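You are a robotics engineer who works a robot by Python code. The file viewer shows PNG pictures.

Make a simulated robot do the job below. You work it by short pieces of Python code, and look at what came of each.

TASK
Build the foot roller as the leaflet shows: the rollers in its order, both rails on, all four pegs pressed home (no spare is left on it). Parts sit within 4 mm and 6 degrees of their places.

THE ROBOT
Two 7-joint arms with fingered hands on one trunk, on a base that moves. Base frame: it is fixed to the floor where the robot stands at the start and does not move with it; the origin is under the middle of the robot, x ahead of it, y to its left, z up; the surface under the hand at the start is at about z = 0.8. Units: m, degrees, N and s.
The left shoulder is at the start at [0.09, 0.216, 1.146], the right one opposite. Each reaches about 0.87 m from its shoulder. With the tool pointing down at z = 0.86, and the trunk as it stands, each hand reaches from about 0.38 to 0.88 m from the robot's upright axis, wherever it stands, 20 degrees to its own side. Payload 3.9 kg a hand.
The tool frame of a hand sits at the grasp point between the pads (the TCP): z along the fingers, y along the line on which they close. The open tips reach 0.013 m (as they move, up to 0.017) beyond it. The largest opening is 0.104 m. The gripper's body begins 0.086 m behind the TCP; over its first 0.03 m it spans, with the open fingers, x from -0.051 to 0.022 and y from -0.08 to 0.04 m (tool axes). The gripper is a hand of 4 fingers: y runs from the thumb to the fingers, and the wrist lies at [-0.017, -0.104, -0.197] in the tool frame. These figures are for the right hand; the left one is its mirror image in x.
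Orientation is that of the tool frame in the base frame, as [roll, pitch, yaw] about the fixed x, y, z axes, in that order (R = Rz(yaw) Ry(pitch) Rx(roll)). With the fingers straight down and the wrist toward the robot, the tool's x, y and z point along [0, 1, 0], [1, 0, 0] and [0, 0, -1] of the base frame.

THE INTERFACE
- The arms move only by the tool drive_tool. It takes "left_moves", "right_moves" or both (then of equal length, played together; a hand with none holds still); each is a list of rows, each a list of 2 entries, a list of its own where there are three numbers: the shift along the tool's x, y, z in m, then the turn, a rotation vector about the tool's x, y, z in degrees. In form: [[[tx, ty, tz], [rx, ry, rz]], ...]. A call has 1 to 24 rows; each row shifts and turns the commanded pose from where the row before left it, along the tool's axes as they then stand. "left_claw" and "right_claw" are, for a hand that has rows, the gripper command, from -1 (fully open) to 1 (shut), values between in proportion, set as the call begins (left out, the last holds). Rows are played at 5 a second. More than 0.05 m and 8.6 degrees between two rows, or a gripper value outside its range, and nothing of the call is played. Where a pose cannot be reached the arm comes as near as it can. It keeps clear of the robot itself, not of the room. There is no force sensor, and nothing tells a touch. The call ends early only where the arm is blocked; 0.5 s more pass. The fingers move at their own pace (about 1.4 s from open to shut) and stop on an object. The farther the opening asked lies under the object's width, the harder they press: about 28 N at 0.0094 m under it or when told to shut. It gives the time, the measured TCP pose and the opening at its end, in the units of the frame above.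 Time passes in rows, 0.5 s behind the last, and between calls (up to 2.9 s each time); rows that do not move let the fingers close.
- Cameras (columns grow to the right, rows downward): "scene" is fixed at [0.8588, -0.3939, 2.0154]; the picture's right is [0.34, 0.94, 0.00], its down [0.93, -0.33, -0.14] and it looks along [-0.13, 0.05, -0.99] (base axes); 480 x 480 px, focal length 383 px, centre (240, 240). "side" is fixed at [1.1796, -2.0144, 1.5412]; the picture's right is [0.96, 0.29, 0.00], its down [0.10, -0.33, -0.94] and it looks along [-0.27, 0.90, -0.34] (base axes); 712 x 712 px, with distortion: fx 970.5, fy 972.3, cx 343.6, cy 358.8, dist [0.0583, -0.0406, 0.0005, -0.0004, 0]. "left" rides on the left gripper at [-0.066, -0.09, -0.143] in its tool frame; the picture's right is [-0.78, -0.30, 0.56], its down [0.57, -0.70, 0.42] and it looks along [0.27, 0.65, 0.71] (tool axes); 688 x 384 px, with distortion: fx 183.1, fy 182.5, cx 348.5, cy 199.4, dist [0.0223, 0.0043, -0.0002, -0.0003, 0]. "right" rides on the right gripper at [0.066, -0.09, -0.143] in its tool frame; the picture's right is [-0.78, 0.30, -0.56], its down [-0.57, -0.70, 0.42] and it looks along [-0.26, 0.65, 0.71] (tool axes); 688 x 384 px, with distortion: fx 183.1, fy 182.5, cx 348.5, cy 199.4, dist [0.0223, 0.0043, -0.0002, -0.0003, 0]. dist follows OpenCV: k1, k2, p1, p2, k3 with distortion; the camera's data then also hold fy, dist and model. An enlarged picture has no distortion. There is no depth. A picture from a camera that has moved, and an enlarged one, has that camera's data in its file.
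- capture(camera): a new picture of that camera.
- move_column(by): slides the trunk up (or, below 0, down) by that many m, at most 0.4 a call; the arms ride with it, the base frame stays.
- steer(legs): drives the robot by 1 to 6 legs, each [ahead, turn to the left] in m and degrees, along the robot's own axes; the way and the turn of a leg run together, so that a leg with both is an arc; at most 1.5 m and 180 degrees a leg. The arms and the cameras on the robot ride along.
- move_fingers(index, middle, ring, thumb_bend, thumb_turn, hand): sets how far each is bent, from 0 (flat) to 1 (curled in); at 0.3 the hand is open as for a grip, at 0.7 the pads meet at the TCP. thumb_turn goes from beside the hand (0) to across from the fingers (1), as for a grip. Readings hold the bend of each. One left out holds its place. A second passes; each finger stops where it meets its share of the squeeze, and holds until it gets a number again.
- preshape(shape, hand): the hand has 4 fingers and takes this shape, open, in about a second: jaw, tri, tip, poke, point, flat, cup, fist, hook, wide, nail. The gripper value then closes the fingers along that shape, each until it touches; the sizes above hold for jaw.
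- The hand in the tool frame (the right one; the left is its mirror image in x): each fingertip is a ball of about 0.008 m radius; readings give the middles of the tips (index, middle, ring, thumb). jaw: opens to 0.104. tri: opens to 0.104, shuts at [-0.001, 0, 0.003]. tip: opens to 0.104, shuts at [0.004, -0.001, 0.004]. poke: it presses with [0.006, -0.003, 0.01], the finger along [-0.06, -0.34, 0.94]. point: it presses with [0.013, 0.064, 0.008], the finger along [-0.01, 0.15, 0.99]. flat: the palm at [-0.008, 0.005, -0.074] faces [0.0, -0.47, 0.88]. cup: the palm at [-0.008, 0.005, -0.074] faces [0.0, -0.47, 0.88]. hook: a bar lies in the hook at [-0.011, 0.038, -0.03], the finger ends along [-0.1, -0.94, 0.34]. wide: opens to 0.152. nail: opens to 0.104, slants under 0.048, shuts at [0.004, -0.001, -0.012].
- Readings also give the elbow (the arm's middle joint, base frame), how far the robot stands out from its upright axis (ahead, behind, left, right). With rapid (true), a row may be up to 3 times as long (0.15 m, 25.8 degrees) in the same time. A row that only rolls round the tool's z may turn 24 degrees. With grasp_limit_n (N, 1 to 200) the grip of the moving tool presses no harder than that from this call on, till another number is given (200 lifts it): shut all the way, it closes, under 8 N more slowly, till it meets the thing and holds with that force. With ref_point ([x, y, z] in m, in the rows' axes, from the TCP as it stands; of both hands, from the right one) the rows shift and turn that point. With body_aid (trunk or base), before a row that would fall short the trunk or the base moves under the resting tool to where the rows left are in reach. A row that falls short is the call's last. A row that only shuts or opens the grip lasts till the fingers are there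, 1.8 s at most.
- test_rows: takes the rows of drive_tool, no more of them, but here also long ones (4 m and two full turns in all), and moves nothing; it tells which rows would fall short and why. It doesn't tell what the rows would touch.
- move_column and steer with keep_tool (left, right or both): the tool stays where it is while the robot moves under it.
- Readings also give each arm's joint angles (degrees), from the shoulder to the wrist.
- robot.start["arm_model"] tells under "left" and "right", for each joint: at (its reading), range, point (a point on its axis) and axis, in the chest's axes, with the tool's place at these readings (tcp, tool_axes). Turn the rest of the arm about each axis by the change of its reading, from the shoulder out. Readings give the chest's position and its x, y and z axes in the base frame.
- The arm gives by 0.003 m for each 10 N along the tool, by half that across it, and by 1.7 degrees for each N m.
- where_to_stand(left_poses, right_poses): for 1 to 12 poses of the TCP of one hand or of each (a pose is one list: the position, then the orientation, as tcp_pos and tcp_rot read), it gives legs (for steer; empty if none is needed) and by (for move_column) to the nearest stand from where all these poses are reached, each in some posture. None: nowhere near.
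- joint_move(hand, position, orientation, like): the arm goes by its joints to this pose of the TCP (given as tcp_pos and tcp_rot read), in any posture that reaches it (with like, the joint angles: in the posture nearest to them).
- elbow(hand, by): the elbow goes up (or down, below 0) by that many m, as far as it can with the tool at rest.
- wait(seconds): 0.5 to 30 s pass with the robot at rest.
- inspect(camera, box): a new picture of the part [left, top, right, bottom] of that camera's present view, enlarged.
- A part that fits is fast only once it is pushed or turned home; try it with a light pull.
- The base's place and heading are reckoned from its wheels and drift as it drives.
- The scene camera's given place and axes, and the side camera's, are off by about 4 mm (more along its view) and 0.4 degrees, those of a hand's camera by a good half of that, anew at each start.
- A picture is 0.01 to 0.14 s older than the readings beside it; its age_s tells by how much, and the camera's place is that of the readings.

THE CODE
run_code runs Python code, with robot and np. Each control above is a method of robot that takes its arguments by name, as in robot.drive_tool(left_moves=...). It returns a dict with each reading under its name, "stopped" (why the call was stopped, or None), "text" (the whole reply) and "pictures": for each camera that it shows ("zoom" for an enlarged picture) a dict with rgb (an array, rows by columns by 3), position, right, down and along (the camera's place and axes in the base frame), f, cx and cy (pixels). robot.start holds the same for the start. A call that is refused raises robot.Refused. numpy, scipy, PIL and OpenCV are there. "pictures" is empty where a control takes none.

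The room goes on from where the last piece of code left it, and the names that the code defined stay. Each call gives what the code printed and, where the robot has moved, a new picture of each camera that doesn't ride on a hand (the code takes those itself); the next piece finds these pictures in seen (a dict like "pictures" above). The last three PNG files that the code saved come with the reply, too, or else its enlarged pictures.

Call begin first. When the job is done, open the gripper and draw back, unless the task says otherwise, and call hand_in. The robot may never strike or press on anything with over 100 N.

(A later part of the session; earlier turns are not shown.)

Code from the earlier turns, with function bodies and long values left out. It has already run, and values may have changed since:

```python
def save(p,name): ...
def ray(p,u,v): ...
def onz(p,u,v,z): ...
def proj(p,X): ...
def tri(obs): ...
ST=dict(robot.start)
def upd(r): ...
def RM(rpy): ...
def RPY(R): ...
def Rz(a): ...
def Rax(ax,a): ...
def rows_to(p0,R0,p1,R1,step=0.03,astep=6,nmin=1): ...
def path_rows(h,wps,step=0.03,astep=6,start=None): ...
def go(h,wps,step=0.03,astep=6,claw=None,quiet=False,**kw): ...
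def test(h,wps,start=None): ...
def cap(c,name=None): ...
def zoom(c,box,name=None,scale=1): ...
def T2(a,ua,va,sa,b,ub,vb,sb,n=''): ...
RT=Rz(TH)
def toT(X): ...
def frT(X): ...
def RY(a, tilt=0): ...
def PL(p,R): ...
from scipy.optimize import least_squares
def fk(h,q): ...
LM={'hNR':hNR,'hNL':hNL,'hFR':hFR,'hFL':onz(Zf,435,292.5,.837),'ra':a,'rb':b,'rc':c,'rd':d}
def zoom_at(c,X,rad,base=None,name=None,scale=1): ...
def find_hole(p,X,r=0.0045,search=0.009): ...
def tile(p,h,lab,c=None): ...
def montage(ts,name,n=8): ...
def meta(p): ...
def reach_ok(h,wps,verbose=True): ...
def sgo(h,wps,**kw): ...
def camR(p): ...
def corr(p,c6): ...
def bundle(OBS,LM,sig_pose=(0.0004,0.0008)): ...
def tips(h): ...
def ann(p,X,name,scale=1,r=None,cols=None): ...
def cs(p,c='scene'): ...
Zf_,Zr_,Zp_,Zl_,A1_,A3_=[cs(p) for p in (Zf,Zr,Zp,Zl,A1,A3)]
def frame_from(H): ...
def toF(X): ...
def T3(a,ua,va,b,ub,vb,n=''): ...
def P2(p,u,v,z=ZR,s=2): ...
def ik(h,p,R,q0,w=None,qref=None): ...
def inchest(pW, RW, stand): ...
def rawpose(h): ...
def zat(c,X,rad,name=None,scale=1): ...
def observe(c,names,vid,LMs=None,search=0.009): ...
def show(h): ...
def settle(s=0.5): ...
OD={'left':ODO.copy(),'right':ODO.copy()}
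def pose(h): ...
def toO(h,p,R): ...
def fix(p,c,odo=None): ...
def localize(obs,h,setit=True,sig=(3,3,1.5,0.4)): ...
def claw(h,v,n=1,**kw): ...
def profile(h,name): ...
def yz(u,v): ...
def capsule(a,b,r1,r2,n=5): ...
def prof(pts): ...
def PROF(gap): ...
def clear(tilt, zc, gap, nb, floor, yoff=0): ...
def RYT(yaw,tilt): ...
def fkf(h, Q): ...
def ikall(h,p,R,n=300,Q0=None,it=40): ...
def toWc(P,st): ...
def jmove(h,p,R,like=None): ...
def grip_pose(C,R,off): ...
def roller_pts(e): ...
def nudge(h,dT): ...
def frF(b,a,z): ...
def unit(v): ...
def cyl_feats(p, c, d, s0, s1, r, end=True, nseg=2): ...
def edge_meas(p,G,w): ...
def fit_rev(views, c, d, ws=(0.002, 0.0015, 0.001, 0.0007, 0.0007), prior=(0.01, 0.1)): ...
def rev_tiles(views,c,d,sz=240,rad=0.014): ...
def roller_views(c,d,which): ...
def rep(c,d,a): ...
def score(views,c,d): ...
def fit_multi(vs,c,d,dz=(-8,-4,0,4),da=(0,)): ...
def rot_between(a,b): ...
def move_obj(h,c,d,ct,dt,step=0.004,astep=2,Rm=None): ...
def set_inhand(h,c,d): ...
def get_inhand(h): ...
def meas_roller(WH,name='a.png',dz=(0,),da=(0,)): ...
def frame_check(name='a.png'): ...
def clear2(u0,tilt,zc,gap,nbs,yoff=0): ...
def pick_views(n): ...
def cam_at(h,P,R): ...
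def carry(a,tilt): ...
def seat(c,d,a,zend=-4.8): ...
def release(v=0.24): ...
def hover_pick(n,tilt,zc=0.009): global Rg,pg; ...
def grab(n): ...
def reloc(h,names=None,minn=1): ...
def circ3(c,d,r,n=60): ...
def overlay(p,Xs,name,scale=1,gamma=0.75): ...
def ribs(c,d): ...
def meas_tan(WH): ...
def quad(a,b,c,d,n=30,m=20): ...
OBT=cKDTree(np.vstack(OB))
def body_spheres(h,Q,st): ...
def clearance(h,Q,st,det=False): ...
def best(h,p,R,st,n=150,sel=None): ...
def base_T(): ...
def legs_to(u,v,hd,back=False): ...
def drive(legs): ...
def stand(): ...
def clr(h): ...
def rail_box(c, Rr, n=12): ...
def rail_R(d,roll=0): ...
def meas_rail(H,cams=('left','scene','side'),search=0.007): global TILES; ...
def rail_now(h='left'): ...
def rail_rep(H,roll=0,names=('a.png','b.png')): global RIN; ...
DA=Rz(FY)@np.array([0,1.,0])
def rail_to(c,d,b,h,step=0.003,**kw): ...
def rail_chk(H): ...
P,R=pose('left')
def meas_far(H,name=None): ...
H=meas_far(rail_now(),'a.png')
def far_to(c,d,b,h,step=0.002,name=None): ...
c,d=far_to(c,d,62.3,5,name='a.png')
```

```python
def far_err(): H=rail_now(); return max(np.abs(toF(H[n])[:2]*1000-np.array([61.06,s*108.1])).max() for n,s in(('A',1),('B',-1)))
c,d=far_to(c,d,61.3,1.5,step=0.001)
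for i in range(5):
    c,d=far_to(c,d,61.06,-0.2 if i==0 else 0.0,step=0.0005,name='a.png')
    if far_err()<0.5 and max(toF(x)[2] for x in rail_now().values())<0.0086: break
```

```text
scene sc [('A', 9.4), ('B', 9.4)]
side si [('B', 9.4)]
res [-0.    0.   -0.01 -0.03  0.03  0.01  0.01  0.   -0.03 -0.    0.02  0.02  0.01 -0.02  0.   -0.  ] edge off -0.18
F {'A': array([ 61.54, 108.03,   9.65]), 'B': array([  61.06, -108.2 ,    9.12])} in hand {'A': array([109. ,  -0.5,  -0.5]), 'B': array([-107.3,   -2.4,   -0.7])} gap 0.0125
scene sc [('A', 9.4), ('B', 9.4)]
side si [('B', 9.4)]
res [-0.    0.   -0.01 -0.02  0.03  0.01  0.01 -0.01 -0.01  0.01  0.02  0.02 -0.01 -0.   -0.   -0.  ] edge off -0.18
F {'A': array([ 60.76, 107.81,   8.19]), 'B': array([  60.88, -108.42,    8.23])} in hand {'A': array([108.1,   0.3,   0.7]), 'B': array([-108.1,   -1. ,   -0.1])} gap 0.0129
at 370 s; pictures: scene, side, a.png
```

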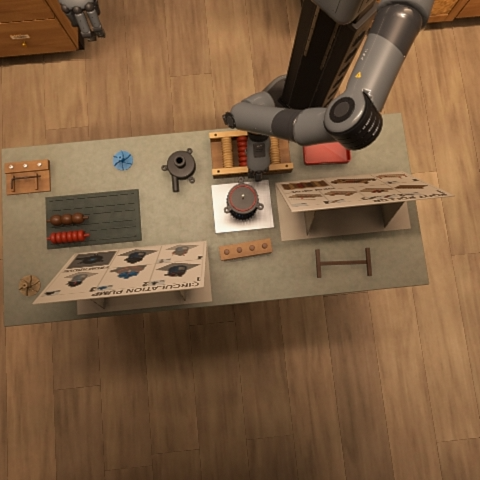

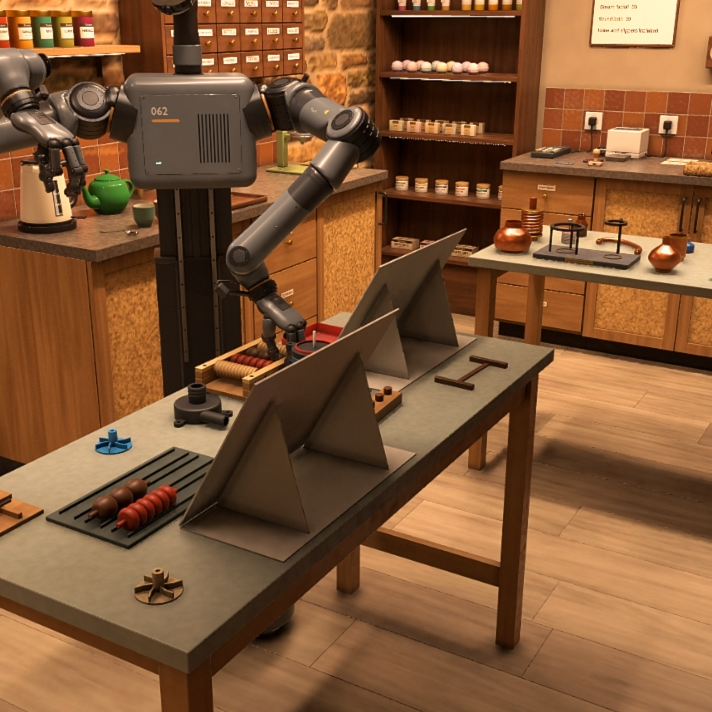

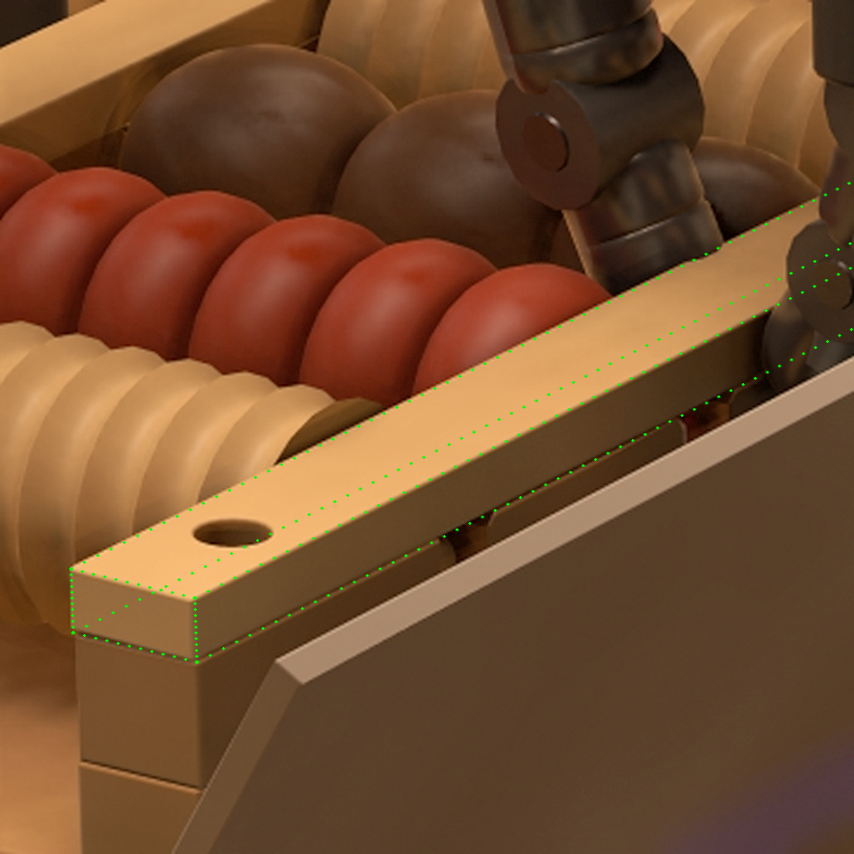

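```python
HF=rail_now(); claw('left',0.52,n=3); HF=meas_far(HF); print({n:(toF(HF[n])*1000).round(2) for n in HF})
err=max(np.abs(toF(HF[n])[:2]*1000-np.array([61.06,s*108.1])).max() for n,s in(('A',1),('B',-1)))
if err<1.2:
    P,R=pose('left'); sgo('left',[(P+[0,0,.02],None,0.004),(P+frT([-.003,.003,.06]),None,0.01),(P+frT([-.01,.01,.13]),None,0.02)]); HF=meas_far(HF); print({n:(toF(HF[n])*1000).round(2) for n in HF})
zat('side',frF(0,0,0),0.12,'b.png',1.1);
```

```text
left claw 0.52 gap 0.0244 tips [[-9.1, 20.9, 4.3], [11.2, 19.2, 3.9], [29.9, -7.2, -53.5], [-0.2, -21.9, 3.0]] [0.6, 0.6, 0.95, 0.61, 1.0] 
scene sc [('A', 9.4), ('B', 9.3)]
side si [('B', 9.1)]
res [-0.    0.   -0.02 -0.03  0.03  0.01  0.   -0.01 -0.    0.   -0.    0.01  0.    0.   -0.   -0.  ] edge off -0.04
{'A': array([ 60.49, 107.86,   8.02]), 'B': array([  60.68, -108.35,    8.03])}
left t 375.3 T [ 0.5352 -0.0694  0.9795] rpy [-179.4   -0.1   89.9] gap 0.0238 q [93.3, 53.9, -109.9, 119.3, -120.8, 83.0, -38.8] elT [0.63 0.14 1.39] 
  err [ 0.0005  0.0003 -0.0005] [-0.0968  0.025   0.    ]
scene sc [('A', 9.4), ('B', 9.3)]
side si [('B', 9.2)]
res [-0.    0.   -0.02 -0.03  0.03  0.01  0.   -0.    0.    0.   -0.    0.01  0.    0.   -0.   -0.  ] edge off -0.04
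{'A': array([ 60.48, 107.86,   7.97]), 'B': array([  60.68, -108.35,    8.03])}
at 375 s; pictures: scene, side, b.png
```

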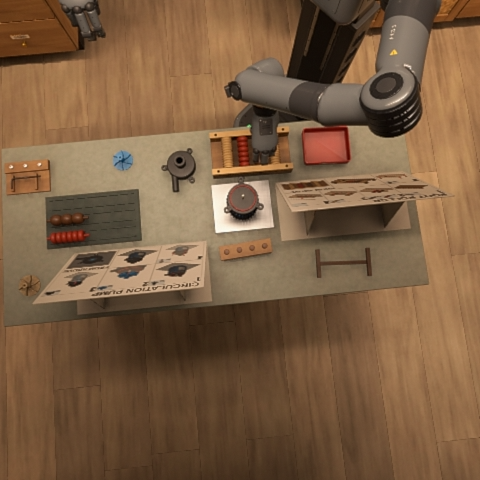

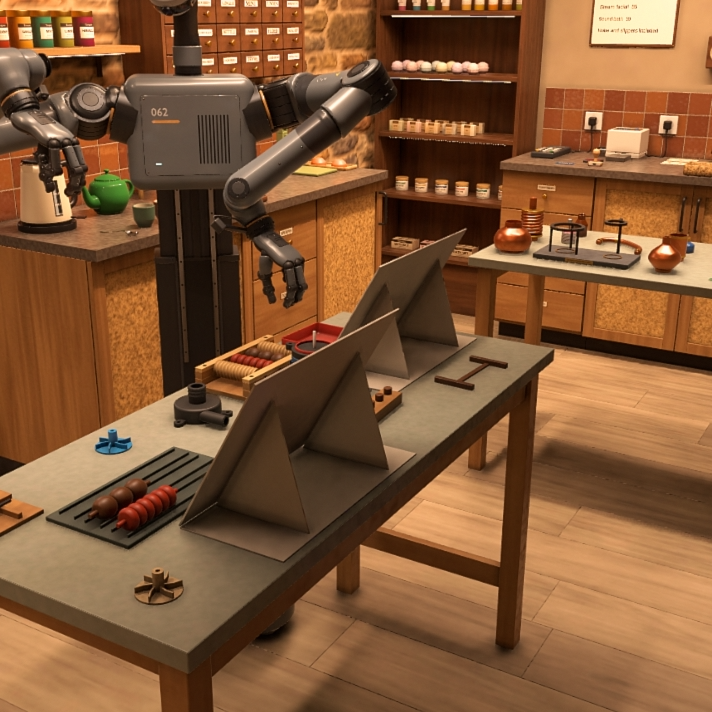

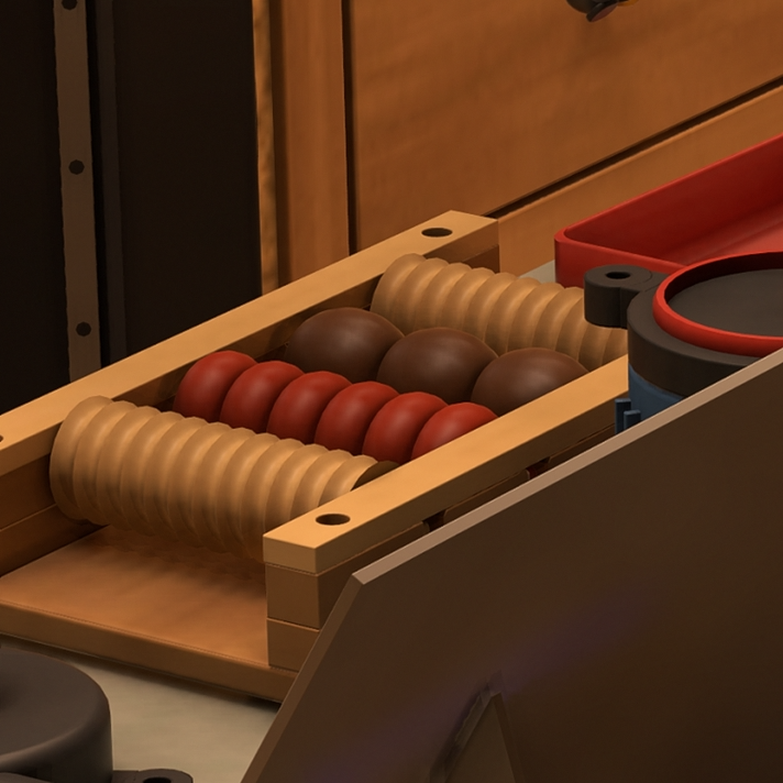

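```python
LM['fL']=HF['A']; LM['fR']=HF['B']
ZP=0.8346
PEG=[onz(Zp_,u/2,v/2,ZP) for u,v in((261,502),(413,477),(565,452),(717,427))]; print([toT(p) for p in PEG])
def clr_all(h,p,R,st):
    b=best(h,p,R,st,n=120,sel=lambda Q:(Q[:,5]<0)&(Q[:,0]>-20))
    return None if b is None else (b[0].astype(int).tolist(),b[1],min(clearance(h,b[0],st,True).items(),key=lambda x:x[1]),b[3].tolist())
for st in [(.13,-.03,0,1.22),(.12,0.03,-10,1.22),(.10,0.05,5,1.2)]:
    print(st)
    for n,p,y in [('peg1',PEG[0],10),('peg2',PEG[1],20),('peg3',PEG[2],35),('peg4',PEG[3],45),('peg4',PEG[3],70),('nR',frF(-61,-108,25),90),('nR',frF(-61,-108,25),60),('nL',frF(-61,108,25),90),('fR',frF(61,-108,25),60),('fL',frF(61,108,25),60),('up',frF(-61,-108,130),90)]:
        print('  ',n,y,clr_all('right',p,RY(y),st))
```

```text
[array([ 0.7978, -0.1849,  0.8346]), array([ 0.795 , -0.1452,  0.8346]), array([ 0.7921, -0.1055,  0.8346]), array([ 0.7893, -0.0657,  0.8346])]
(0.13, -0.03, 0, 1.22)
   peg1 10 ([48, 48, -67, 88, 36, -48, 54], 56, ('palm', 16), [0.42, -0.42, 1.1])
   peg2 20 ([42, 39, -54, 86, 36, -52, 35], 58, ('cam', 29), [0.41, -0.39, 1.06])
   peg3 35 ([59, 44, -78, 84, 55, -37, 30], 60, ('cam', 20), [0.45, -0.39, 1.13])
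   peg4 45 ([39, 19, -37, 77, 42, -59, -6], 42, ('cam', 38), [0.41, -0.31, 1.02])
   peg4 70 ([73, 35, -87, 67, 113, -37, -39], 51, ('cam', 23), [0.49, -0.33, 1.18])
   nR 90 None
   nR 60 None
   nL 90 ([-17, -6, -46, 130, 14, -99, -48], 14, ('wrist', 151), [0.14, -0.2, 0.94])
   fR 60 ([-9, 14, -10, 132, 39, -91, -36], 12, ('fing', 19), [0.18, -0.32, 0.94])
   fL 60 ([6, 8, -44, 120, 17, -81, -9], 24, ('fing', 49), [0.25, -0.27, 0.93])
   up 90 None
(0.12, 0.03, -10, 1.22)
   peg1 10 ([54, 36, -67, 74, 44, -45, 38], 59, ('palm', 19), [0.38, -0.35, 1.1])
   peg2 20 ([73, 38, -96, 75, 60, -28, 44], 51, ('cam', 25), [0.42, -0.34, 1.18])
   peg3 35 ([89, 29, -118, 71, 99, -13, 16], 29, ('cam', 18), [0.45, -0.29, 1.23])
   peg4 45 ([44, -6, -10, 57, 27, -67, -33], 17, ('cam', 32), [0.38, -0.18, 1.03])
   peg4 70 ([65, -10, 22, 28, 20, -73, -72], 13, ('cam', 34), [0.43, -0.15, 1.11])
   nR 90 ([-10, 27, -10, 136, 65, -103, -60], 8, ('palm', 132), [0.1, -0.32, 0.96])
   nR 60 ([93, 91, -146, 141, 14, -7, 41], 1, ('fing', 130), [0.22, -0.48, 1.3])
   nL 90 ([-6, 3, -44, 130, 29, -100, -47], 14, ('wrist', 154), [0.14, -0.19, 0.93])
   fR 60 ([3, 28, -15, 123, 54, -85, -35], 21, ('fing', 22), [0.17, -0.34, 0.96])
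   fL 60 ([12, 10, -43, 117, 27, -81, -15], 27, ('fing', 45), [0.23, -0.24, 0.94])
   up 90 ([133, 91, -145, 143, 136, -35, -69], 1, ('fing', 165), [0.21, -0.45, 1.38])
(0.1, 0.05, 5, 1.2)
   peg1 10 ([41, -13, 40, 77, -13, -70, -28], 10, ('palm', 12), [0.38, -0.08, 1.0])
   peg2 20 ([78, 63, -111, 89, 54, -19, 60], 36, ('cam', 19), [0.44, -0.34, 1.22])
   peg3 35 ([54, 58, -71, 86, 68, -36, 15], 58, ('cam', 15), [0.42, -0.34, 1.13])
   peg4 45 ([43, 45, -47, 82, 65, -50, -5], 62, ('cam', 32), [0.41, -0.31, 1.07])
   peg4 70 ([59, -10, 52, 54, -2, -89, -80], 13, ('cam', 33), [0.44, -0.07, 1.06])
   nR 90 ([-12, 119, -18, 140, 139, -29, -82], 4, ('palm', 133), [0.25, -0.42, 1.33])
   nR 60 ([106, -14, 144, 133, -57, -99, -158], 3, ('fing', 129), [0.45, 0.01, 1.23])
   nL 90 ([119, 48, -141, 126, -113, -6, -155], 6, ('wrist', 151), [0.45, -0.23, 1.37])
   fR 60 ([-8, 17, 11, 130, 51, -98, -43], 14, ('fing', 25), [0.18, -0.26, 0.92])
   fL 60 ([-1, 5, -23, 127, 22, -91, -24], 17, ('fing', 44), [0.21, -0.18, 0.91])
   up 90 ([117, -18, 134, 130, -84, -109, -171], 1, ('fing', 166), [0.42, 0.03, 1.28])
at 375 s; pictures: none, as the robot has not moved
```

```python
for i,pg_ in enumerate(PEG):
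    out=[]
    for y in(-30,-15,0,15,30,45,60):
        R=RT.T@RY(y); P=toT(pg_); sp=[([-.014,-.035,-.11],.04),([.066,-.09,-.143],.025),([0,-.04,-.06],.016),([-.017,-.104,-.197],.06),([-.017,-.07,-.15],.045),([-.03,.03,-.04],.015)]
        out.append(round(min(OBT.query(P+R@np.array(l))[0]-r for l,r in sp)*1000))
    print(i,out)
sgo('left',[(frT([.56,-.03,1.08]),RY(0)),(frT([.58,-.03,1.17]),RY(-10))]); clr('left'); show('right')
u0,v0,h0=base_T(); dist=(v0+0.03)/np.sin(np.radians(60))
drive([[0,float(-60-h0)],[float(dist),0],[0,60]]); u0,v0,h0=base_T(); drive([[float(-u0),0]]); show('left'); show('right')
```

```text
0 [7, 15, 26, 31, 22, 13, 5]
1 [29, 31, 36, 29, 22, 36, 35]
2 [2, 7, 8, 30, 27, 19, 33]
3 [-30, -6, -13, -10, 19, 33, 24]
left t 377.4 T [ 0.5785 -0.0274  1.1703] rpy [179.5   0.2  80.2] gap 0.0238 q [114.2, 90.3, -103.9, 135.2, -107.0, 85.4, -73.6] elT [0.61 0.31 1.47] 
  err [-0.0008  0.0029  0.0003] [-0.388  -0.3734  0.2054]
  clearance {'upper': 361, 'fore': 348, 'wrist': 278, 'palm': 218, 'cam': 340, 'thumb': 242, 'fing': 170}
right t 377.4 T [ 0.3069 -0.4169  1.2408] rpy [179.8   0.   90.6] gap 0.0387 q [36.6, 70.6, -10.4, 115.8, 92.7, -81.1, -5.4] elT [-0.09 -0.31  1.28] 
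[0, -10.504568312695653] [  0.132   0.154 -60.095] None
[0.2120098119292795, 0] [  0.242  -0.031 -59.895] None
[0, 60] [ 0.24  -0.033  0.205] None
[-0.2399550241233763, 0] [ 0.002 -0.027  0.005] None
left t 386.5 T [0.4317 0.1903 1.1686] rpy [179.7   0.2 129.6] gap 0.0238 q [114.0, 90.3, -103.8, 135.3, -107.1, 85.4, -73.5] elT [0.19 0.43 1.47] 
right t 386.5 T [ 0.5521 -0.2694  1.2395] rpy [179.9  -0.3 140. ] gap 0.0387 q [36.5, 70.6, -10.4, 115.8, 92.6, -81.1, -5.4] elT [ 0.22 -0.5   1.28]
at 386 s; pictures: scene, side
```

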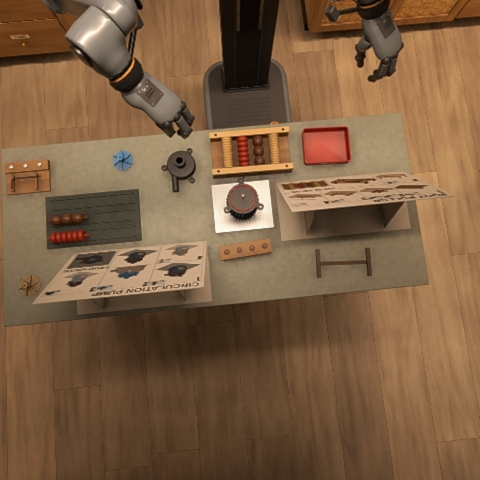

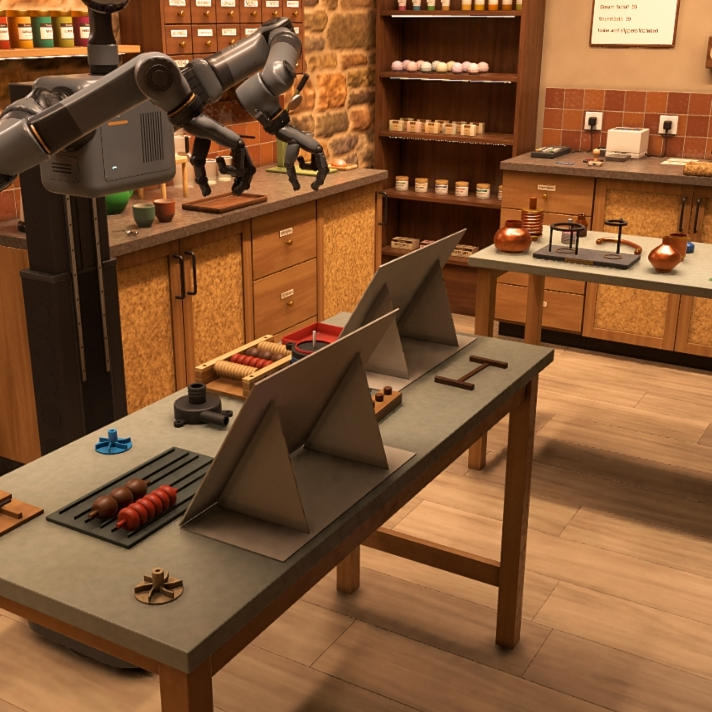

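```python
r=upd(robot.move_column(by=-0.10)); show('left'); show('right')
VISH=['nR','nL','fR','fL']
OD['right']=OD['left'].copy()
sgo('right',[(frT([.52,-.30,1.02]),RY(60))]); settle()
localize(observe('right',VISH,'r',search=0.02),'right',sig=(10,10,2,1))
OD['left']=OD['right'].copy()
for p,y,t in [([.46,.17,.95],-30,0),([.46,.17,.95],-45,0),([.46,.15,.95],-25,15),([.46,.15,.93],-35,20),([.44,.17,.97],-30,-15),([.48,.16,.97],-20,0)]:
    P,R=frT(p),RYT(y,t); cm=cam_at('left',P,R)
    print(p,y,t,reach_ok('left',[(frT([.48,.17,1.03]),RY(0)),(P,R)],False),toT(cm['position']).round(2),proj(cm,[LM[n] for n in VISH]).round(0).tolist(),best('left',P,R,stand()))
```

```text
left t 388.2 T [0.4298 0.1906 1.0698] rpy [179.7   0.3 129.8] gap 0.0238 q [113.7, 90.3, -103.4, 135.3, -107.1, 85.5, -73.5] elT [0.2  0.43 1.37] 
right t 388.2 T [ 0.5483 -0.2691  1.142 ] rpy [179.9   0.  140. ] gap 0.0387 q [36.7, 70.6, -10.3, 115.8, 92.7, -81.2, -5.3] elT [ 0.22 -0.5   1.18] 
right t 389.7 T [ 0.5207 -0.3005  1.0174] rpy [179.6   0.2 150.2] gap 0.0387 q [16.8, 69.0, -7.2, 117.2, 92.5, -73.2, -25.8] elT [ 0.16 -0.52  1.14] 
  err [ 0.0006 -0.0006 -0.0026] [ 0.1466 -0.4225  0.2053]
right r [('nR', 9.3), ('nL', 9.2), ('fR', 9.3), ('fL', 9.2)]
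right shift(T) mm [-1.41  1.96  0.62] yaw 0.15 rms 0.12 n 4
[0.46, 0.17, 0.95] -30 0 True [0.35 0.16 1.09] [[552.0, 38.0], [470.0, 174.0], [455.0, 59.0], [393.0, 158.0]] (array([  99.,   94., -118.,  123., -103.,   25., -154.]), 18, 187, array([0.18, 0.45, 1.33]))
[0.46, 0.17, 0.95] -45 0 False [0.35 0.19 1.09] [[470.0, 58.0], [442.0, 166.0], [403.0, 81.0], [371.0, 167.0]] (array([   3.,   25.,   10.,  118., -128.,   92.,  147.]), 23, 185, array([0.11, 0.32, 0.97]))
[0.46, 0.15, 0.95] -25 15 True [0.32 0.14 1.06] [[599.0, 71.0], [488.0, 209.0], [485.0, 95.0], [409.0, 186.0]] (array([  -2.,   75.,  -11.,  130., -129.,   40., -155.]), 14, 206, array([0.09, 0.47, 1.15]))
[0.46, 0.15, 0.93] -35 20 True [0.31 0.17 1.03] [[536.0, 81.0], [471.0, 195.0], [451.0, 110.0], [395.0, 190.0]] (array([ -16.,   35.,    4.,  123., -118.,   52.,  151.]), 21, 197, array([0.02, 0.36, 0.99]))
[0.44, 0.17, 0.97] -30 -15 True [0.36 0.14 1.13] [[517.0, 20.0], [440.0, 160.0], [430.0, 29.0], [372.0, 140.0]] (array([-56., 133.,  43., 134.,  80., -36.,  43.]), 10, 194, array([0.18, 0.41, 1.37]))
[0.48, 0.16, 0.97] -20 0 True [0.37 0.13 1.11] [[648.0, 50.0], [502.0, 206.0], [510.0, 62.0], [419.0, 170.0]] (array([  27.,   81.,  -31.,  123., -115.,   56., -150.]), 21, 181, array([0.16, 0.47, 1.2 ]))
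at 390 s; pictures: scene, side, 1364_zoom.png, 1365_zoom.png, 1366_zoom.png
```

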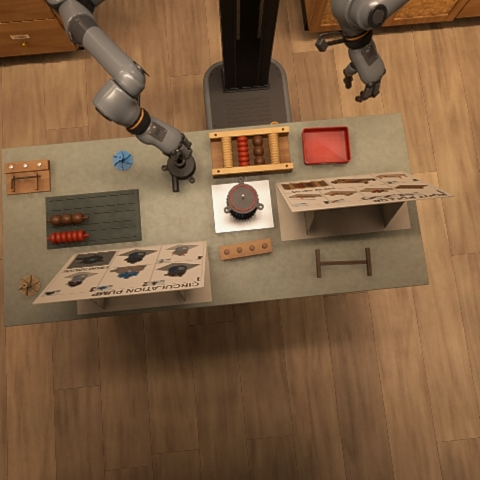

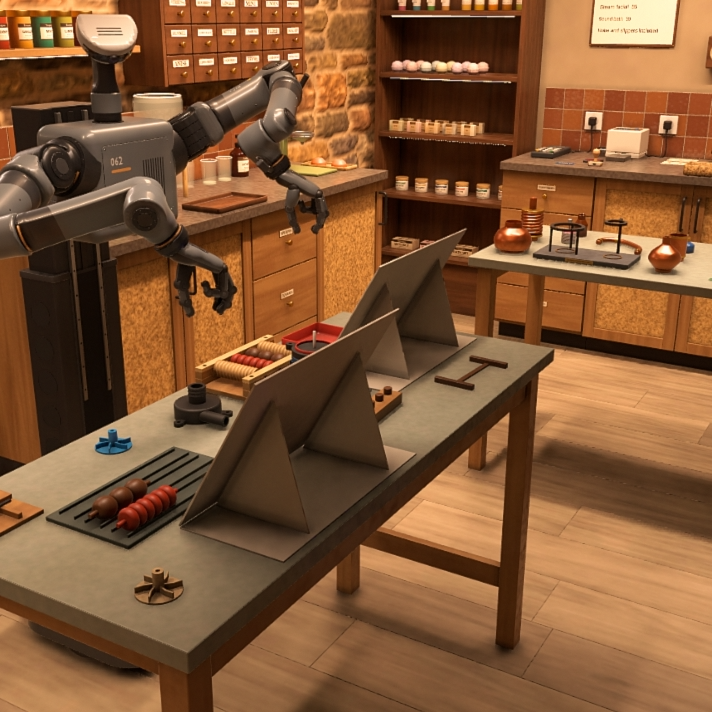

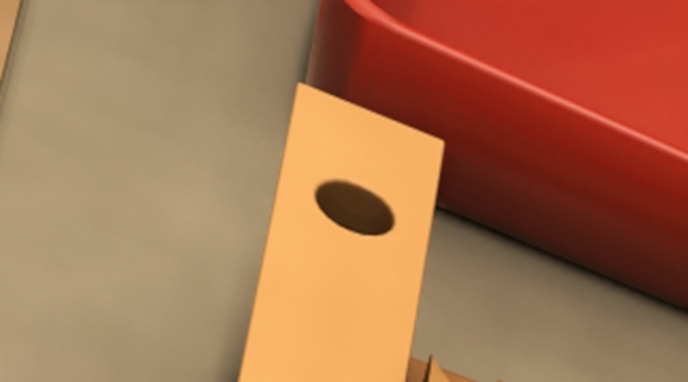

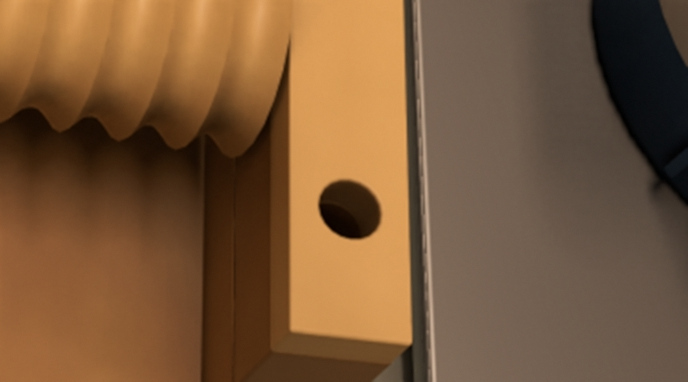

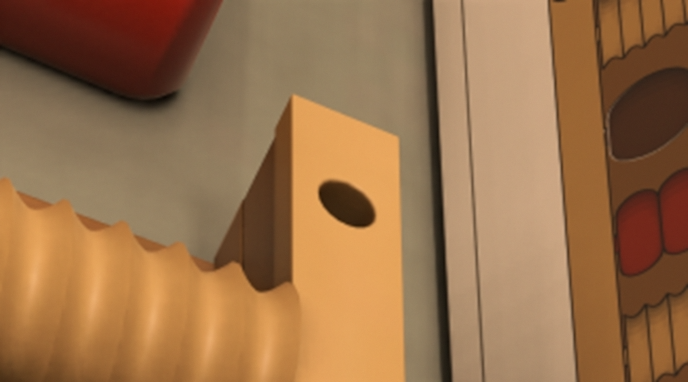

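```python
sgo('left',[(frT([.47,.17,1.03]),RY(0)),(frT([.44,.16,.96]),RYT(-25,15))]); settle(); localize(observe('left',VISH,'l',search=0.015),'left',sig=(10,10,2,1))
sgo('right',[(frT([.58,-.22,1.04]),RY(15))],quiet=True)
claw('right',0.47,grasp_limit_n=10)
OD_B={h:OD[h].copy() for h in OD}
drive([[0.14,0]]); clr('left'); clr('right')
def peg_pose(i,yaw,dz): R=RY(yaw); return PEG[i]+[0,0,dz]-R@np.array([-.0005,-.001,0]),R
sgo('right',[peg_pose(0,10,.16),peg_pose(0,10,.07)]); settle(); clr('right')
cap('right','a.png'); p=zat('right',(PEG[1]+PEG[2])/2,0.07); overlay(p,[np.vstack([circ3(q,np.array([0,0,1.]),.0085,30) for q in PEG])],'b.png',1.4);
```

```text
left t 393.1 T [0.4392 0.159  0.9602] rpy [164.7   0.1  64.7] gap 0.0238 q [89.7, 102.7, -109.1, 140.0, -151.1, 25.6, -108.8] elT [0.14 0.47 1.32] 
  err [-0.001  -0.0008  0.0002] [-0.2682 -0.1675 -0.3427]
left l [('nR', 9.2), ('nL', 9.4), ('fR', 9.2), ('fL', 9.3)]
left shift(T) mm [ 0.15 -0.04  0.77] yaw 0.08 rms 0.09 n 4
right claw 0.47 gap 0.0287 tips [[9.0, 20.6, 4.0], [-10.7, 22.4, 3.9], [-30.0, -6.7, -54.2], [0.0, -21.4, 2.3]] [0.6, 0.59, 0.95, 0.59, 1.0] 
[0.14, 0] [ 0.141 -0.03   0.233] None
  clearance {'upper': 461, 'fore': 227, 'wrist': 163, 'palm': 107, 'cam': 237, 'thumb': 134, 'fing': 65}
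  clearance {'upper': 390, 'fore': 274, 'wrist': 217, 'palm': 155, 'cam': 212, 'thumb': 175, 'fing': 119}
right t 400.7 T [ 0.8003 -0.1858  0.905 ] rpy [-179.9    0.   100. ] gap 0.0288 q [37.7, 42.7, -44.1, 96.1, 33.1, -64.6, 41.2] elT [ 0.41 -0.41  1.07] 
  err [ 0.0011 -0.002   0.0004] [ 0.0077  0.0997 -0.043 ]
  clearance {'upper': 304, 'fore': 140, 'wrist': 88, 'palm': 39, 'cam': 90, 'thumb': 76, 'fing': 46}
at 401 s; pictures: scene, side, a.png, b.png
```

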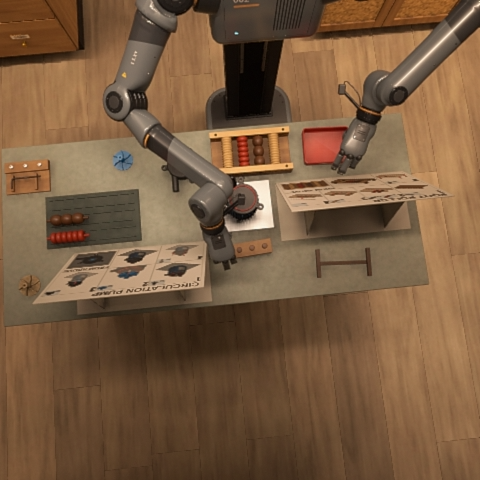

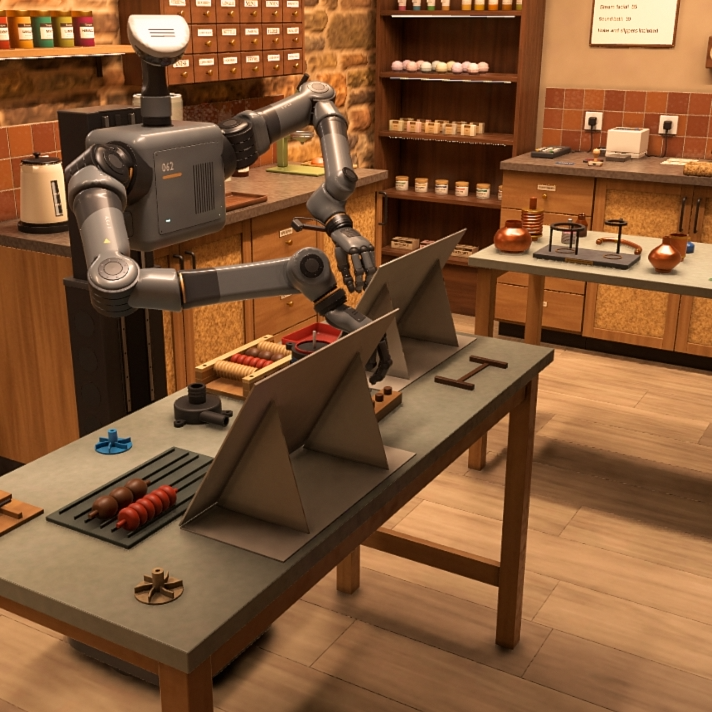

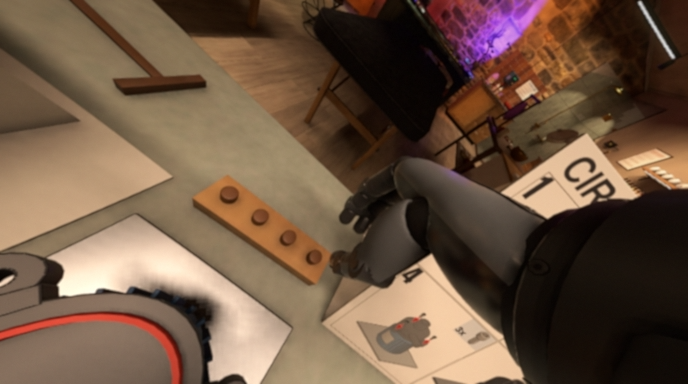

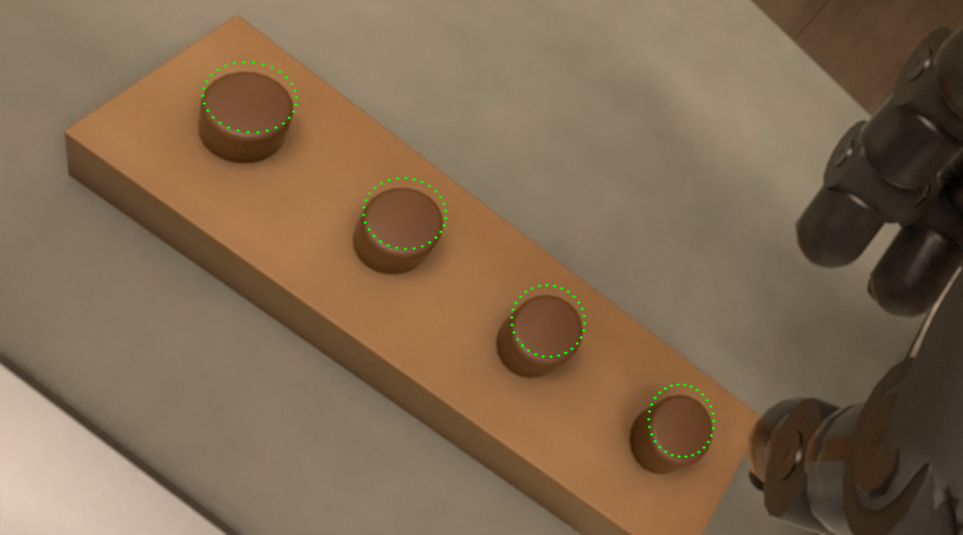

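```python
UP=np.array([0,0,1.]); RH_=0.0083
HEAD=[(-0.0135,-0.0003,RH_,True)]
for i in (2,3):
    vs=[(zat(cm,PEG[i]-[0,0,.005],0.02),HEAD+([(-0.001,-0.0135,RH_,True)] if cm=='side' else [])) for cm in('scene','side')]
    c_,d_,e=fit_rev(vs,PEG[i],UP,ws=(.0015,.001,.0006),prior=(.01,.0001)); print(i,toT(c_),(toT(c_-PEG[i])*1000).round(2),e); ts=rev_tiles(vs,c_,d_,200)
def loc_pegs(idx,ws=(.003,.002,.001,.0006),name=None):
    h='right'; pics=[(i,zat(h,PEG[i]-[0,0,.005],0.022)) for i in idx]; pics=[(i,p) for i,p in pics if p is not None]
    SG=HEAD+[(-0.001,-0.0135,RH_,True)]; t=np.zeros(3)
    G=lambda p,i,t:sum([cyl_feats(p,PEG[i]-t,UP,*s) for s in SG],[])
    for w in ws:
        M=[edge_meas(p,G(p,i,t),w) for i,p in pics]
        def res(x):
            r=[]
            for (i,p),m in zip(pics,M):
                for g,mi in zip(G(p,i,x/1000),m):
                    if mi is not None: r.append((proj(p,g[0]).mean(0)-mi[0])@mi[1]/mi[2])
            return np.array(r+list(x*np.array([.05,.05,.25])))
        s=least_squares(res,t*1000,loss='cauchy',f_scale=0.3); t=s.x/1000
    print('peg loc shift',toT(t*1000).round(2),'med',np.median(np.abs(s.fun[:-3])).round(2))
    tl=sum([rev_tiles([(p,SG)],PEG[i]-t,UP,200) for i,p in pics],[]); OD[h][:3]+=t
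    return tl
tl=loc_pegs([0,1,2,3])
sgo('right',[peg_pose(0,10,.03)],step=0.01); settle(); clr('right'); tl+=loc_pegs([1,2,3])
montage(ts+tl,'a.png',5); cap('right','b.png'); show('right')
```

```text
2 [ 0.7919 -0.105   0.8345] [-0.19  0.43 -0.05] 0.07060312412357696
3 [ 0.7891 -0.0651  0.8344] [-0.13  0.55 -0.16] 0.09895856310773929
peg loc shift [ 1.8   1.27 -0.51] med 0.12
right t 402.3 T [ 0.7971 -0.1826  0.8635] rpy [-179.9    0.   100. ] gap 0.0288 q [35.5, 41.5, -46.8, 93.1, 30.0, -59.9, 42.3] elT [ 0.41 -0.4   1.06] 
  err [-0.0011  0.0019 -0.0011] [ 0.0077  0.0997 -0.043 ]
  clearance {'upper': 302, 'fore': 107, 'wrist': 69, 'palm': 28, 'cam': 53, 'thumb': 54, 'fing': 45}
peg loc shift [-0.41 -0.93  0.32] med 0.13
right t 402.8 T [ 0.7968 -0.1834  0.864 ] rpy [-179.9    0.   100. ] gap 0.0288 q [35.5, 41.5, -46.8, 93.2, 30.0, -59.9, 42.4] elT [ 0.41 -0.4   1.06]
at 403 s; pictures: scene, side, a.png, b.png
```

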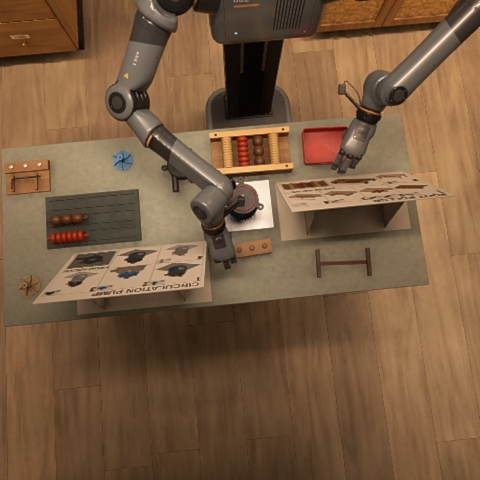

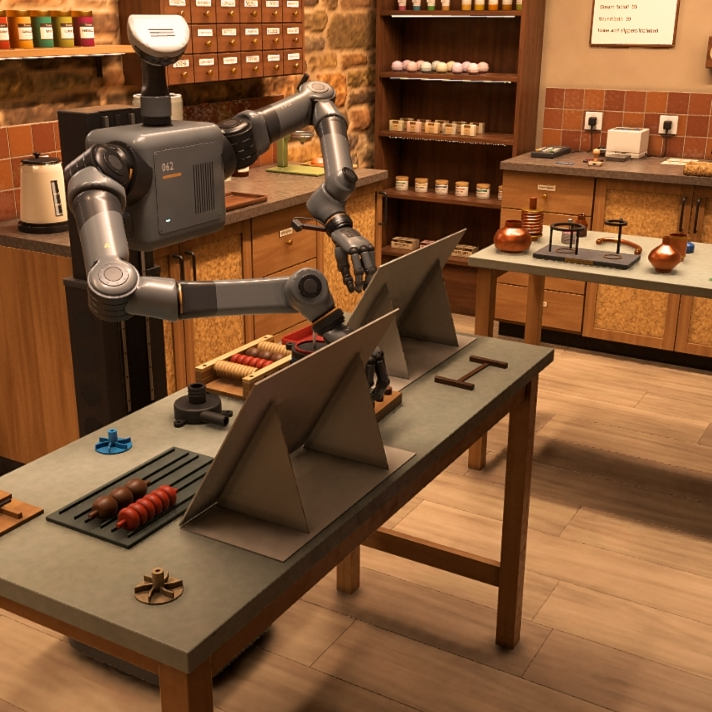

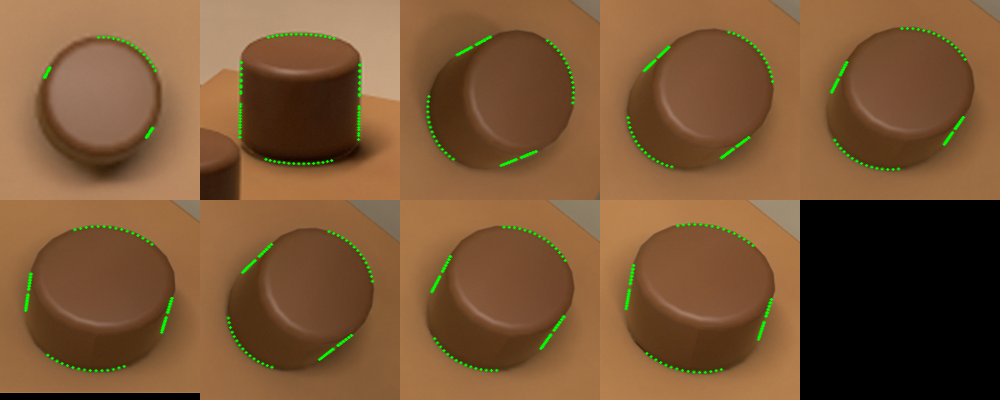

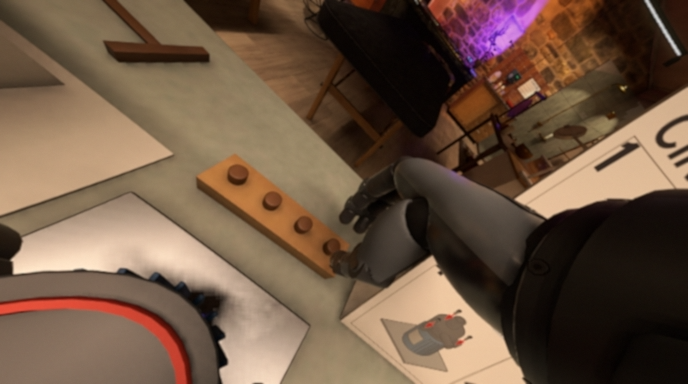

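```python
RH_=0.0085; HEAD=[(-0.0135,-0.0003,RH_,True)]
PEG=[p+frT([-.00015,.0004,-.0001]) for p in PEG]
def peg_pose(i,yaw,dz): R=RY(yaw); return PEG[i]+[0,0,dz]-R@np.array([-.0006,-.0015,0]),R
def peg_err(i,yaw,dz=0.0012): P,R=pose('right'); e=P-peg_pose(i,yaw,dz)[0]; print('peg err (T, mm)',(toT(e)*1000).round(2)); return e
sgo('right',[peg_pose(0,10,.012)],step=0.005,quiet=True); settle(); loc_pegs([1,2,3])
sgo('right',[peg_pose(0,10,.0015)],step=0.0025,quiet=True); settle(); loc_pegs([1,2,3]); peg_err(0,10); clr('right')
zat('right',PEG[0],0.035,'a.png',1.3); zat('side',PEG[0]+frT([.01,.02,.03]),0.06,'b.png',1.0); zat('scene',PEG[0],0.05,'c.png',1.4);
```

```text
peg loc shift [-1.61 -0.1   0.72] med 0.1
peg loc shift [ 1.24 -0.22 -0.24] med 0.13
peg err (T, mm) [0.47 0.04 1.19]
  clearance {'upper': 294, 'fore': 81, 'wrist': 50, 'palm': 20, 'cam': 35, 'thumb': 55, 'fing': 48}
at 406 s; pictures: scene, side, a.png, b.png, c.png
```

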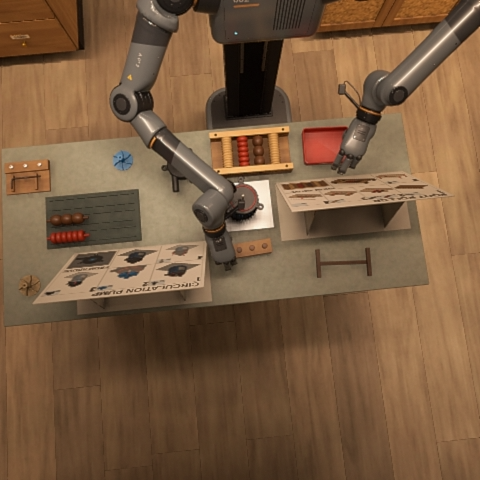

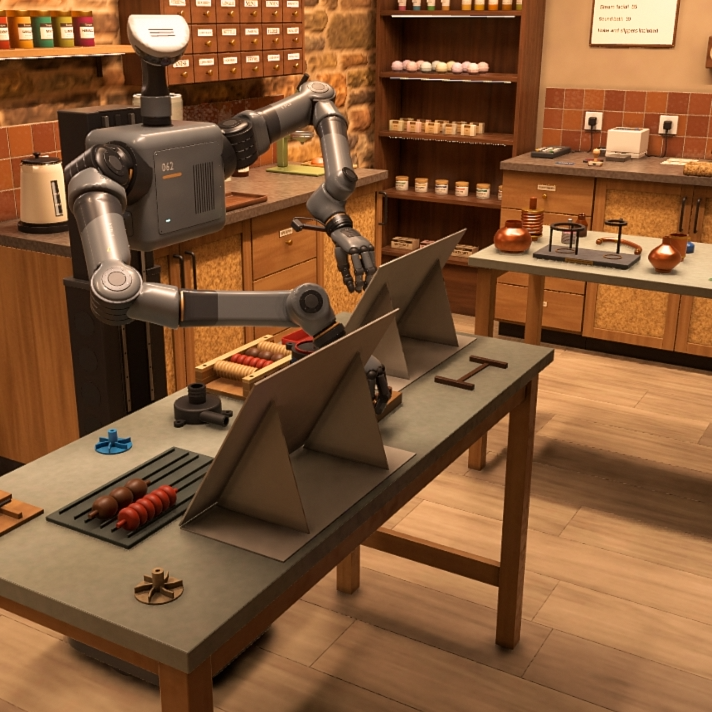

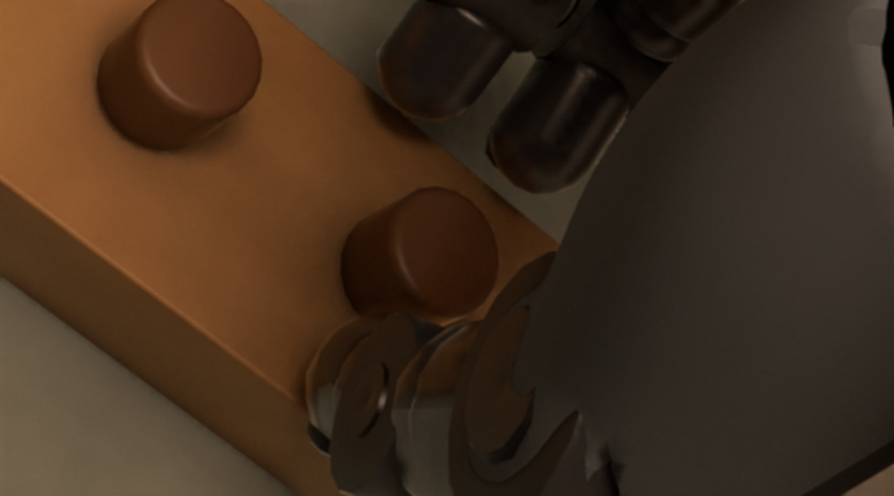

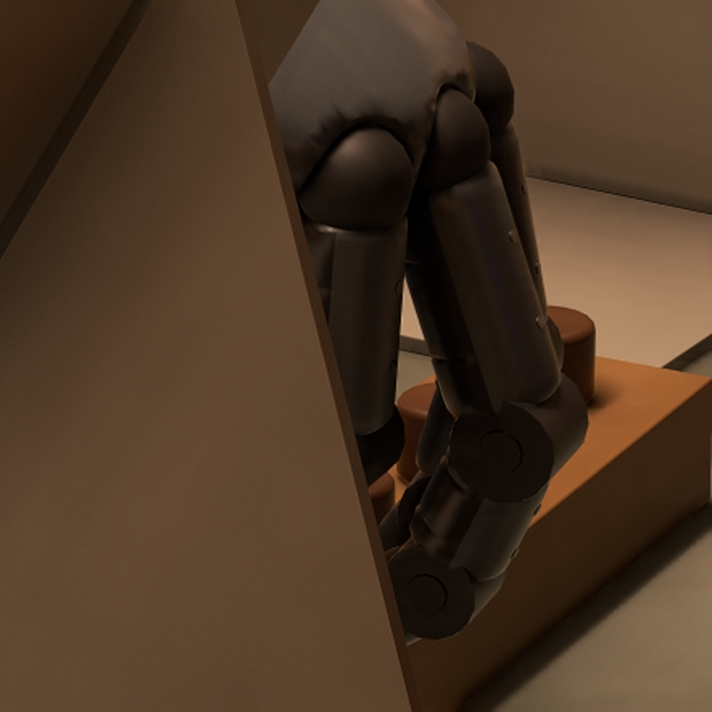

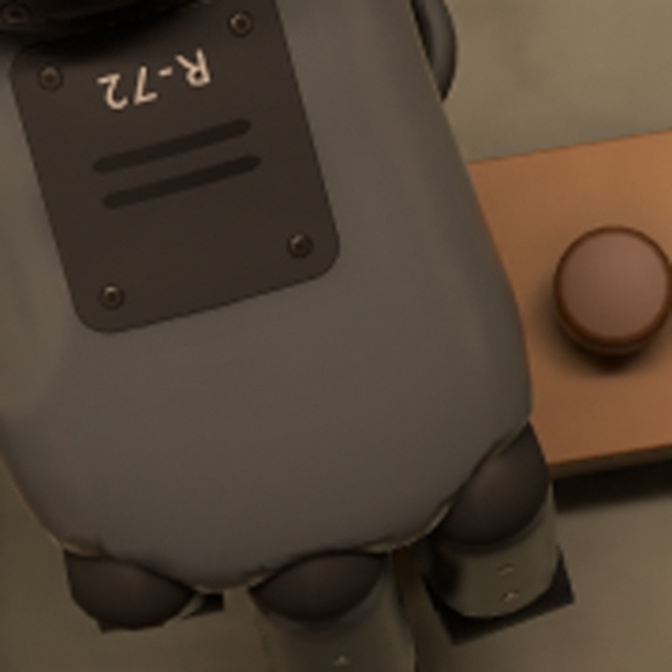

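```python
P,R=pose('right'); sgo('right',[(P+frT([-.0004,0,-.0018]),None)],step=0.001,quiet=True); settle(); loc_pegs([1,2,3]); peg_err(0,10)
claw('right',1,grasp_limit_n=8); settle()
boxp=[280,200,400,300]
zoom('right',boxp,'a.png',1.2)
P,R=pose('right'); sgo('right',[(P+[0,0,.012],None,0.002)],quiet=True); settle(); print(ST['right_finger_gap']); zoom('right',boxp,'b.png',1.2)
zat('scene',PEG[2],0.07,'c.png',1.2);
```

```text
peg loc shift [0.85 0.44 0.18] med 0.11
peg err (T, mm) [ 0.74 -0.08 -0.73]
right claw 1 gap 0.0137 tips [[7.9, 17.5, 3.1], [-10.3, 9.9, 3.6], [-30.1, -7.4, -57.7], [1.3, -12.6, 1.4]] [0.63, 0.68, 0.98, 0.65, 1.0] 
0.0103
at 412 s; pictures: scene, side, a.png, b.png, c.png
```

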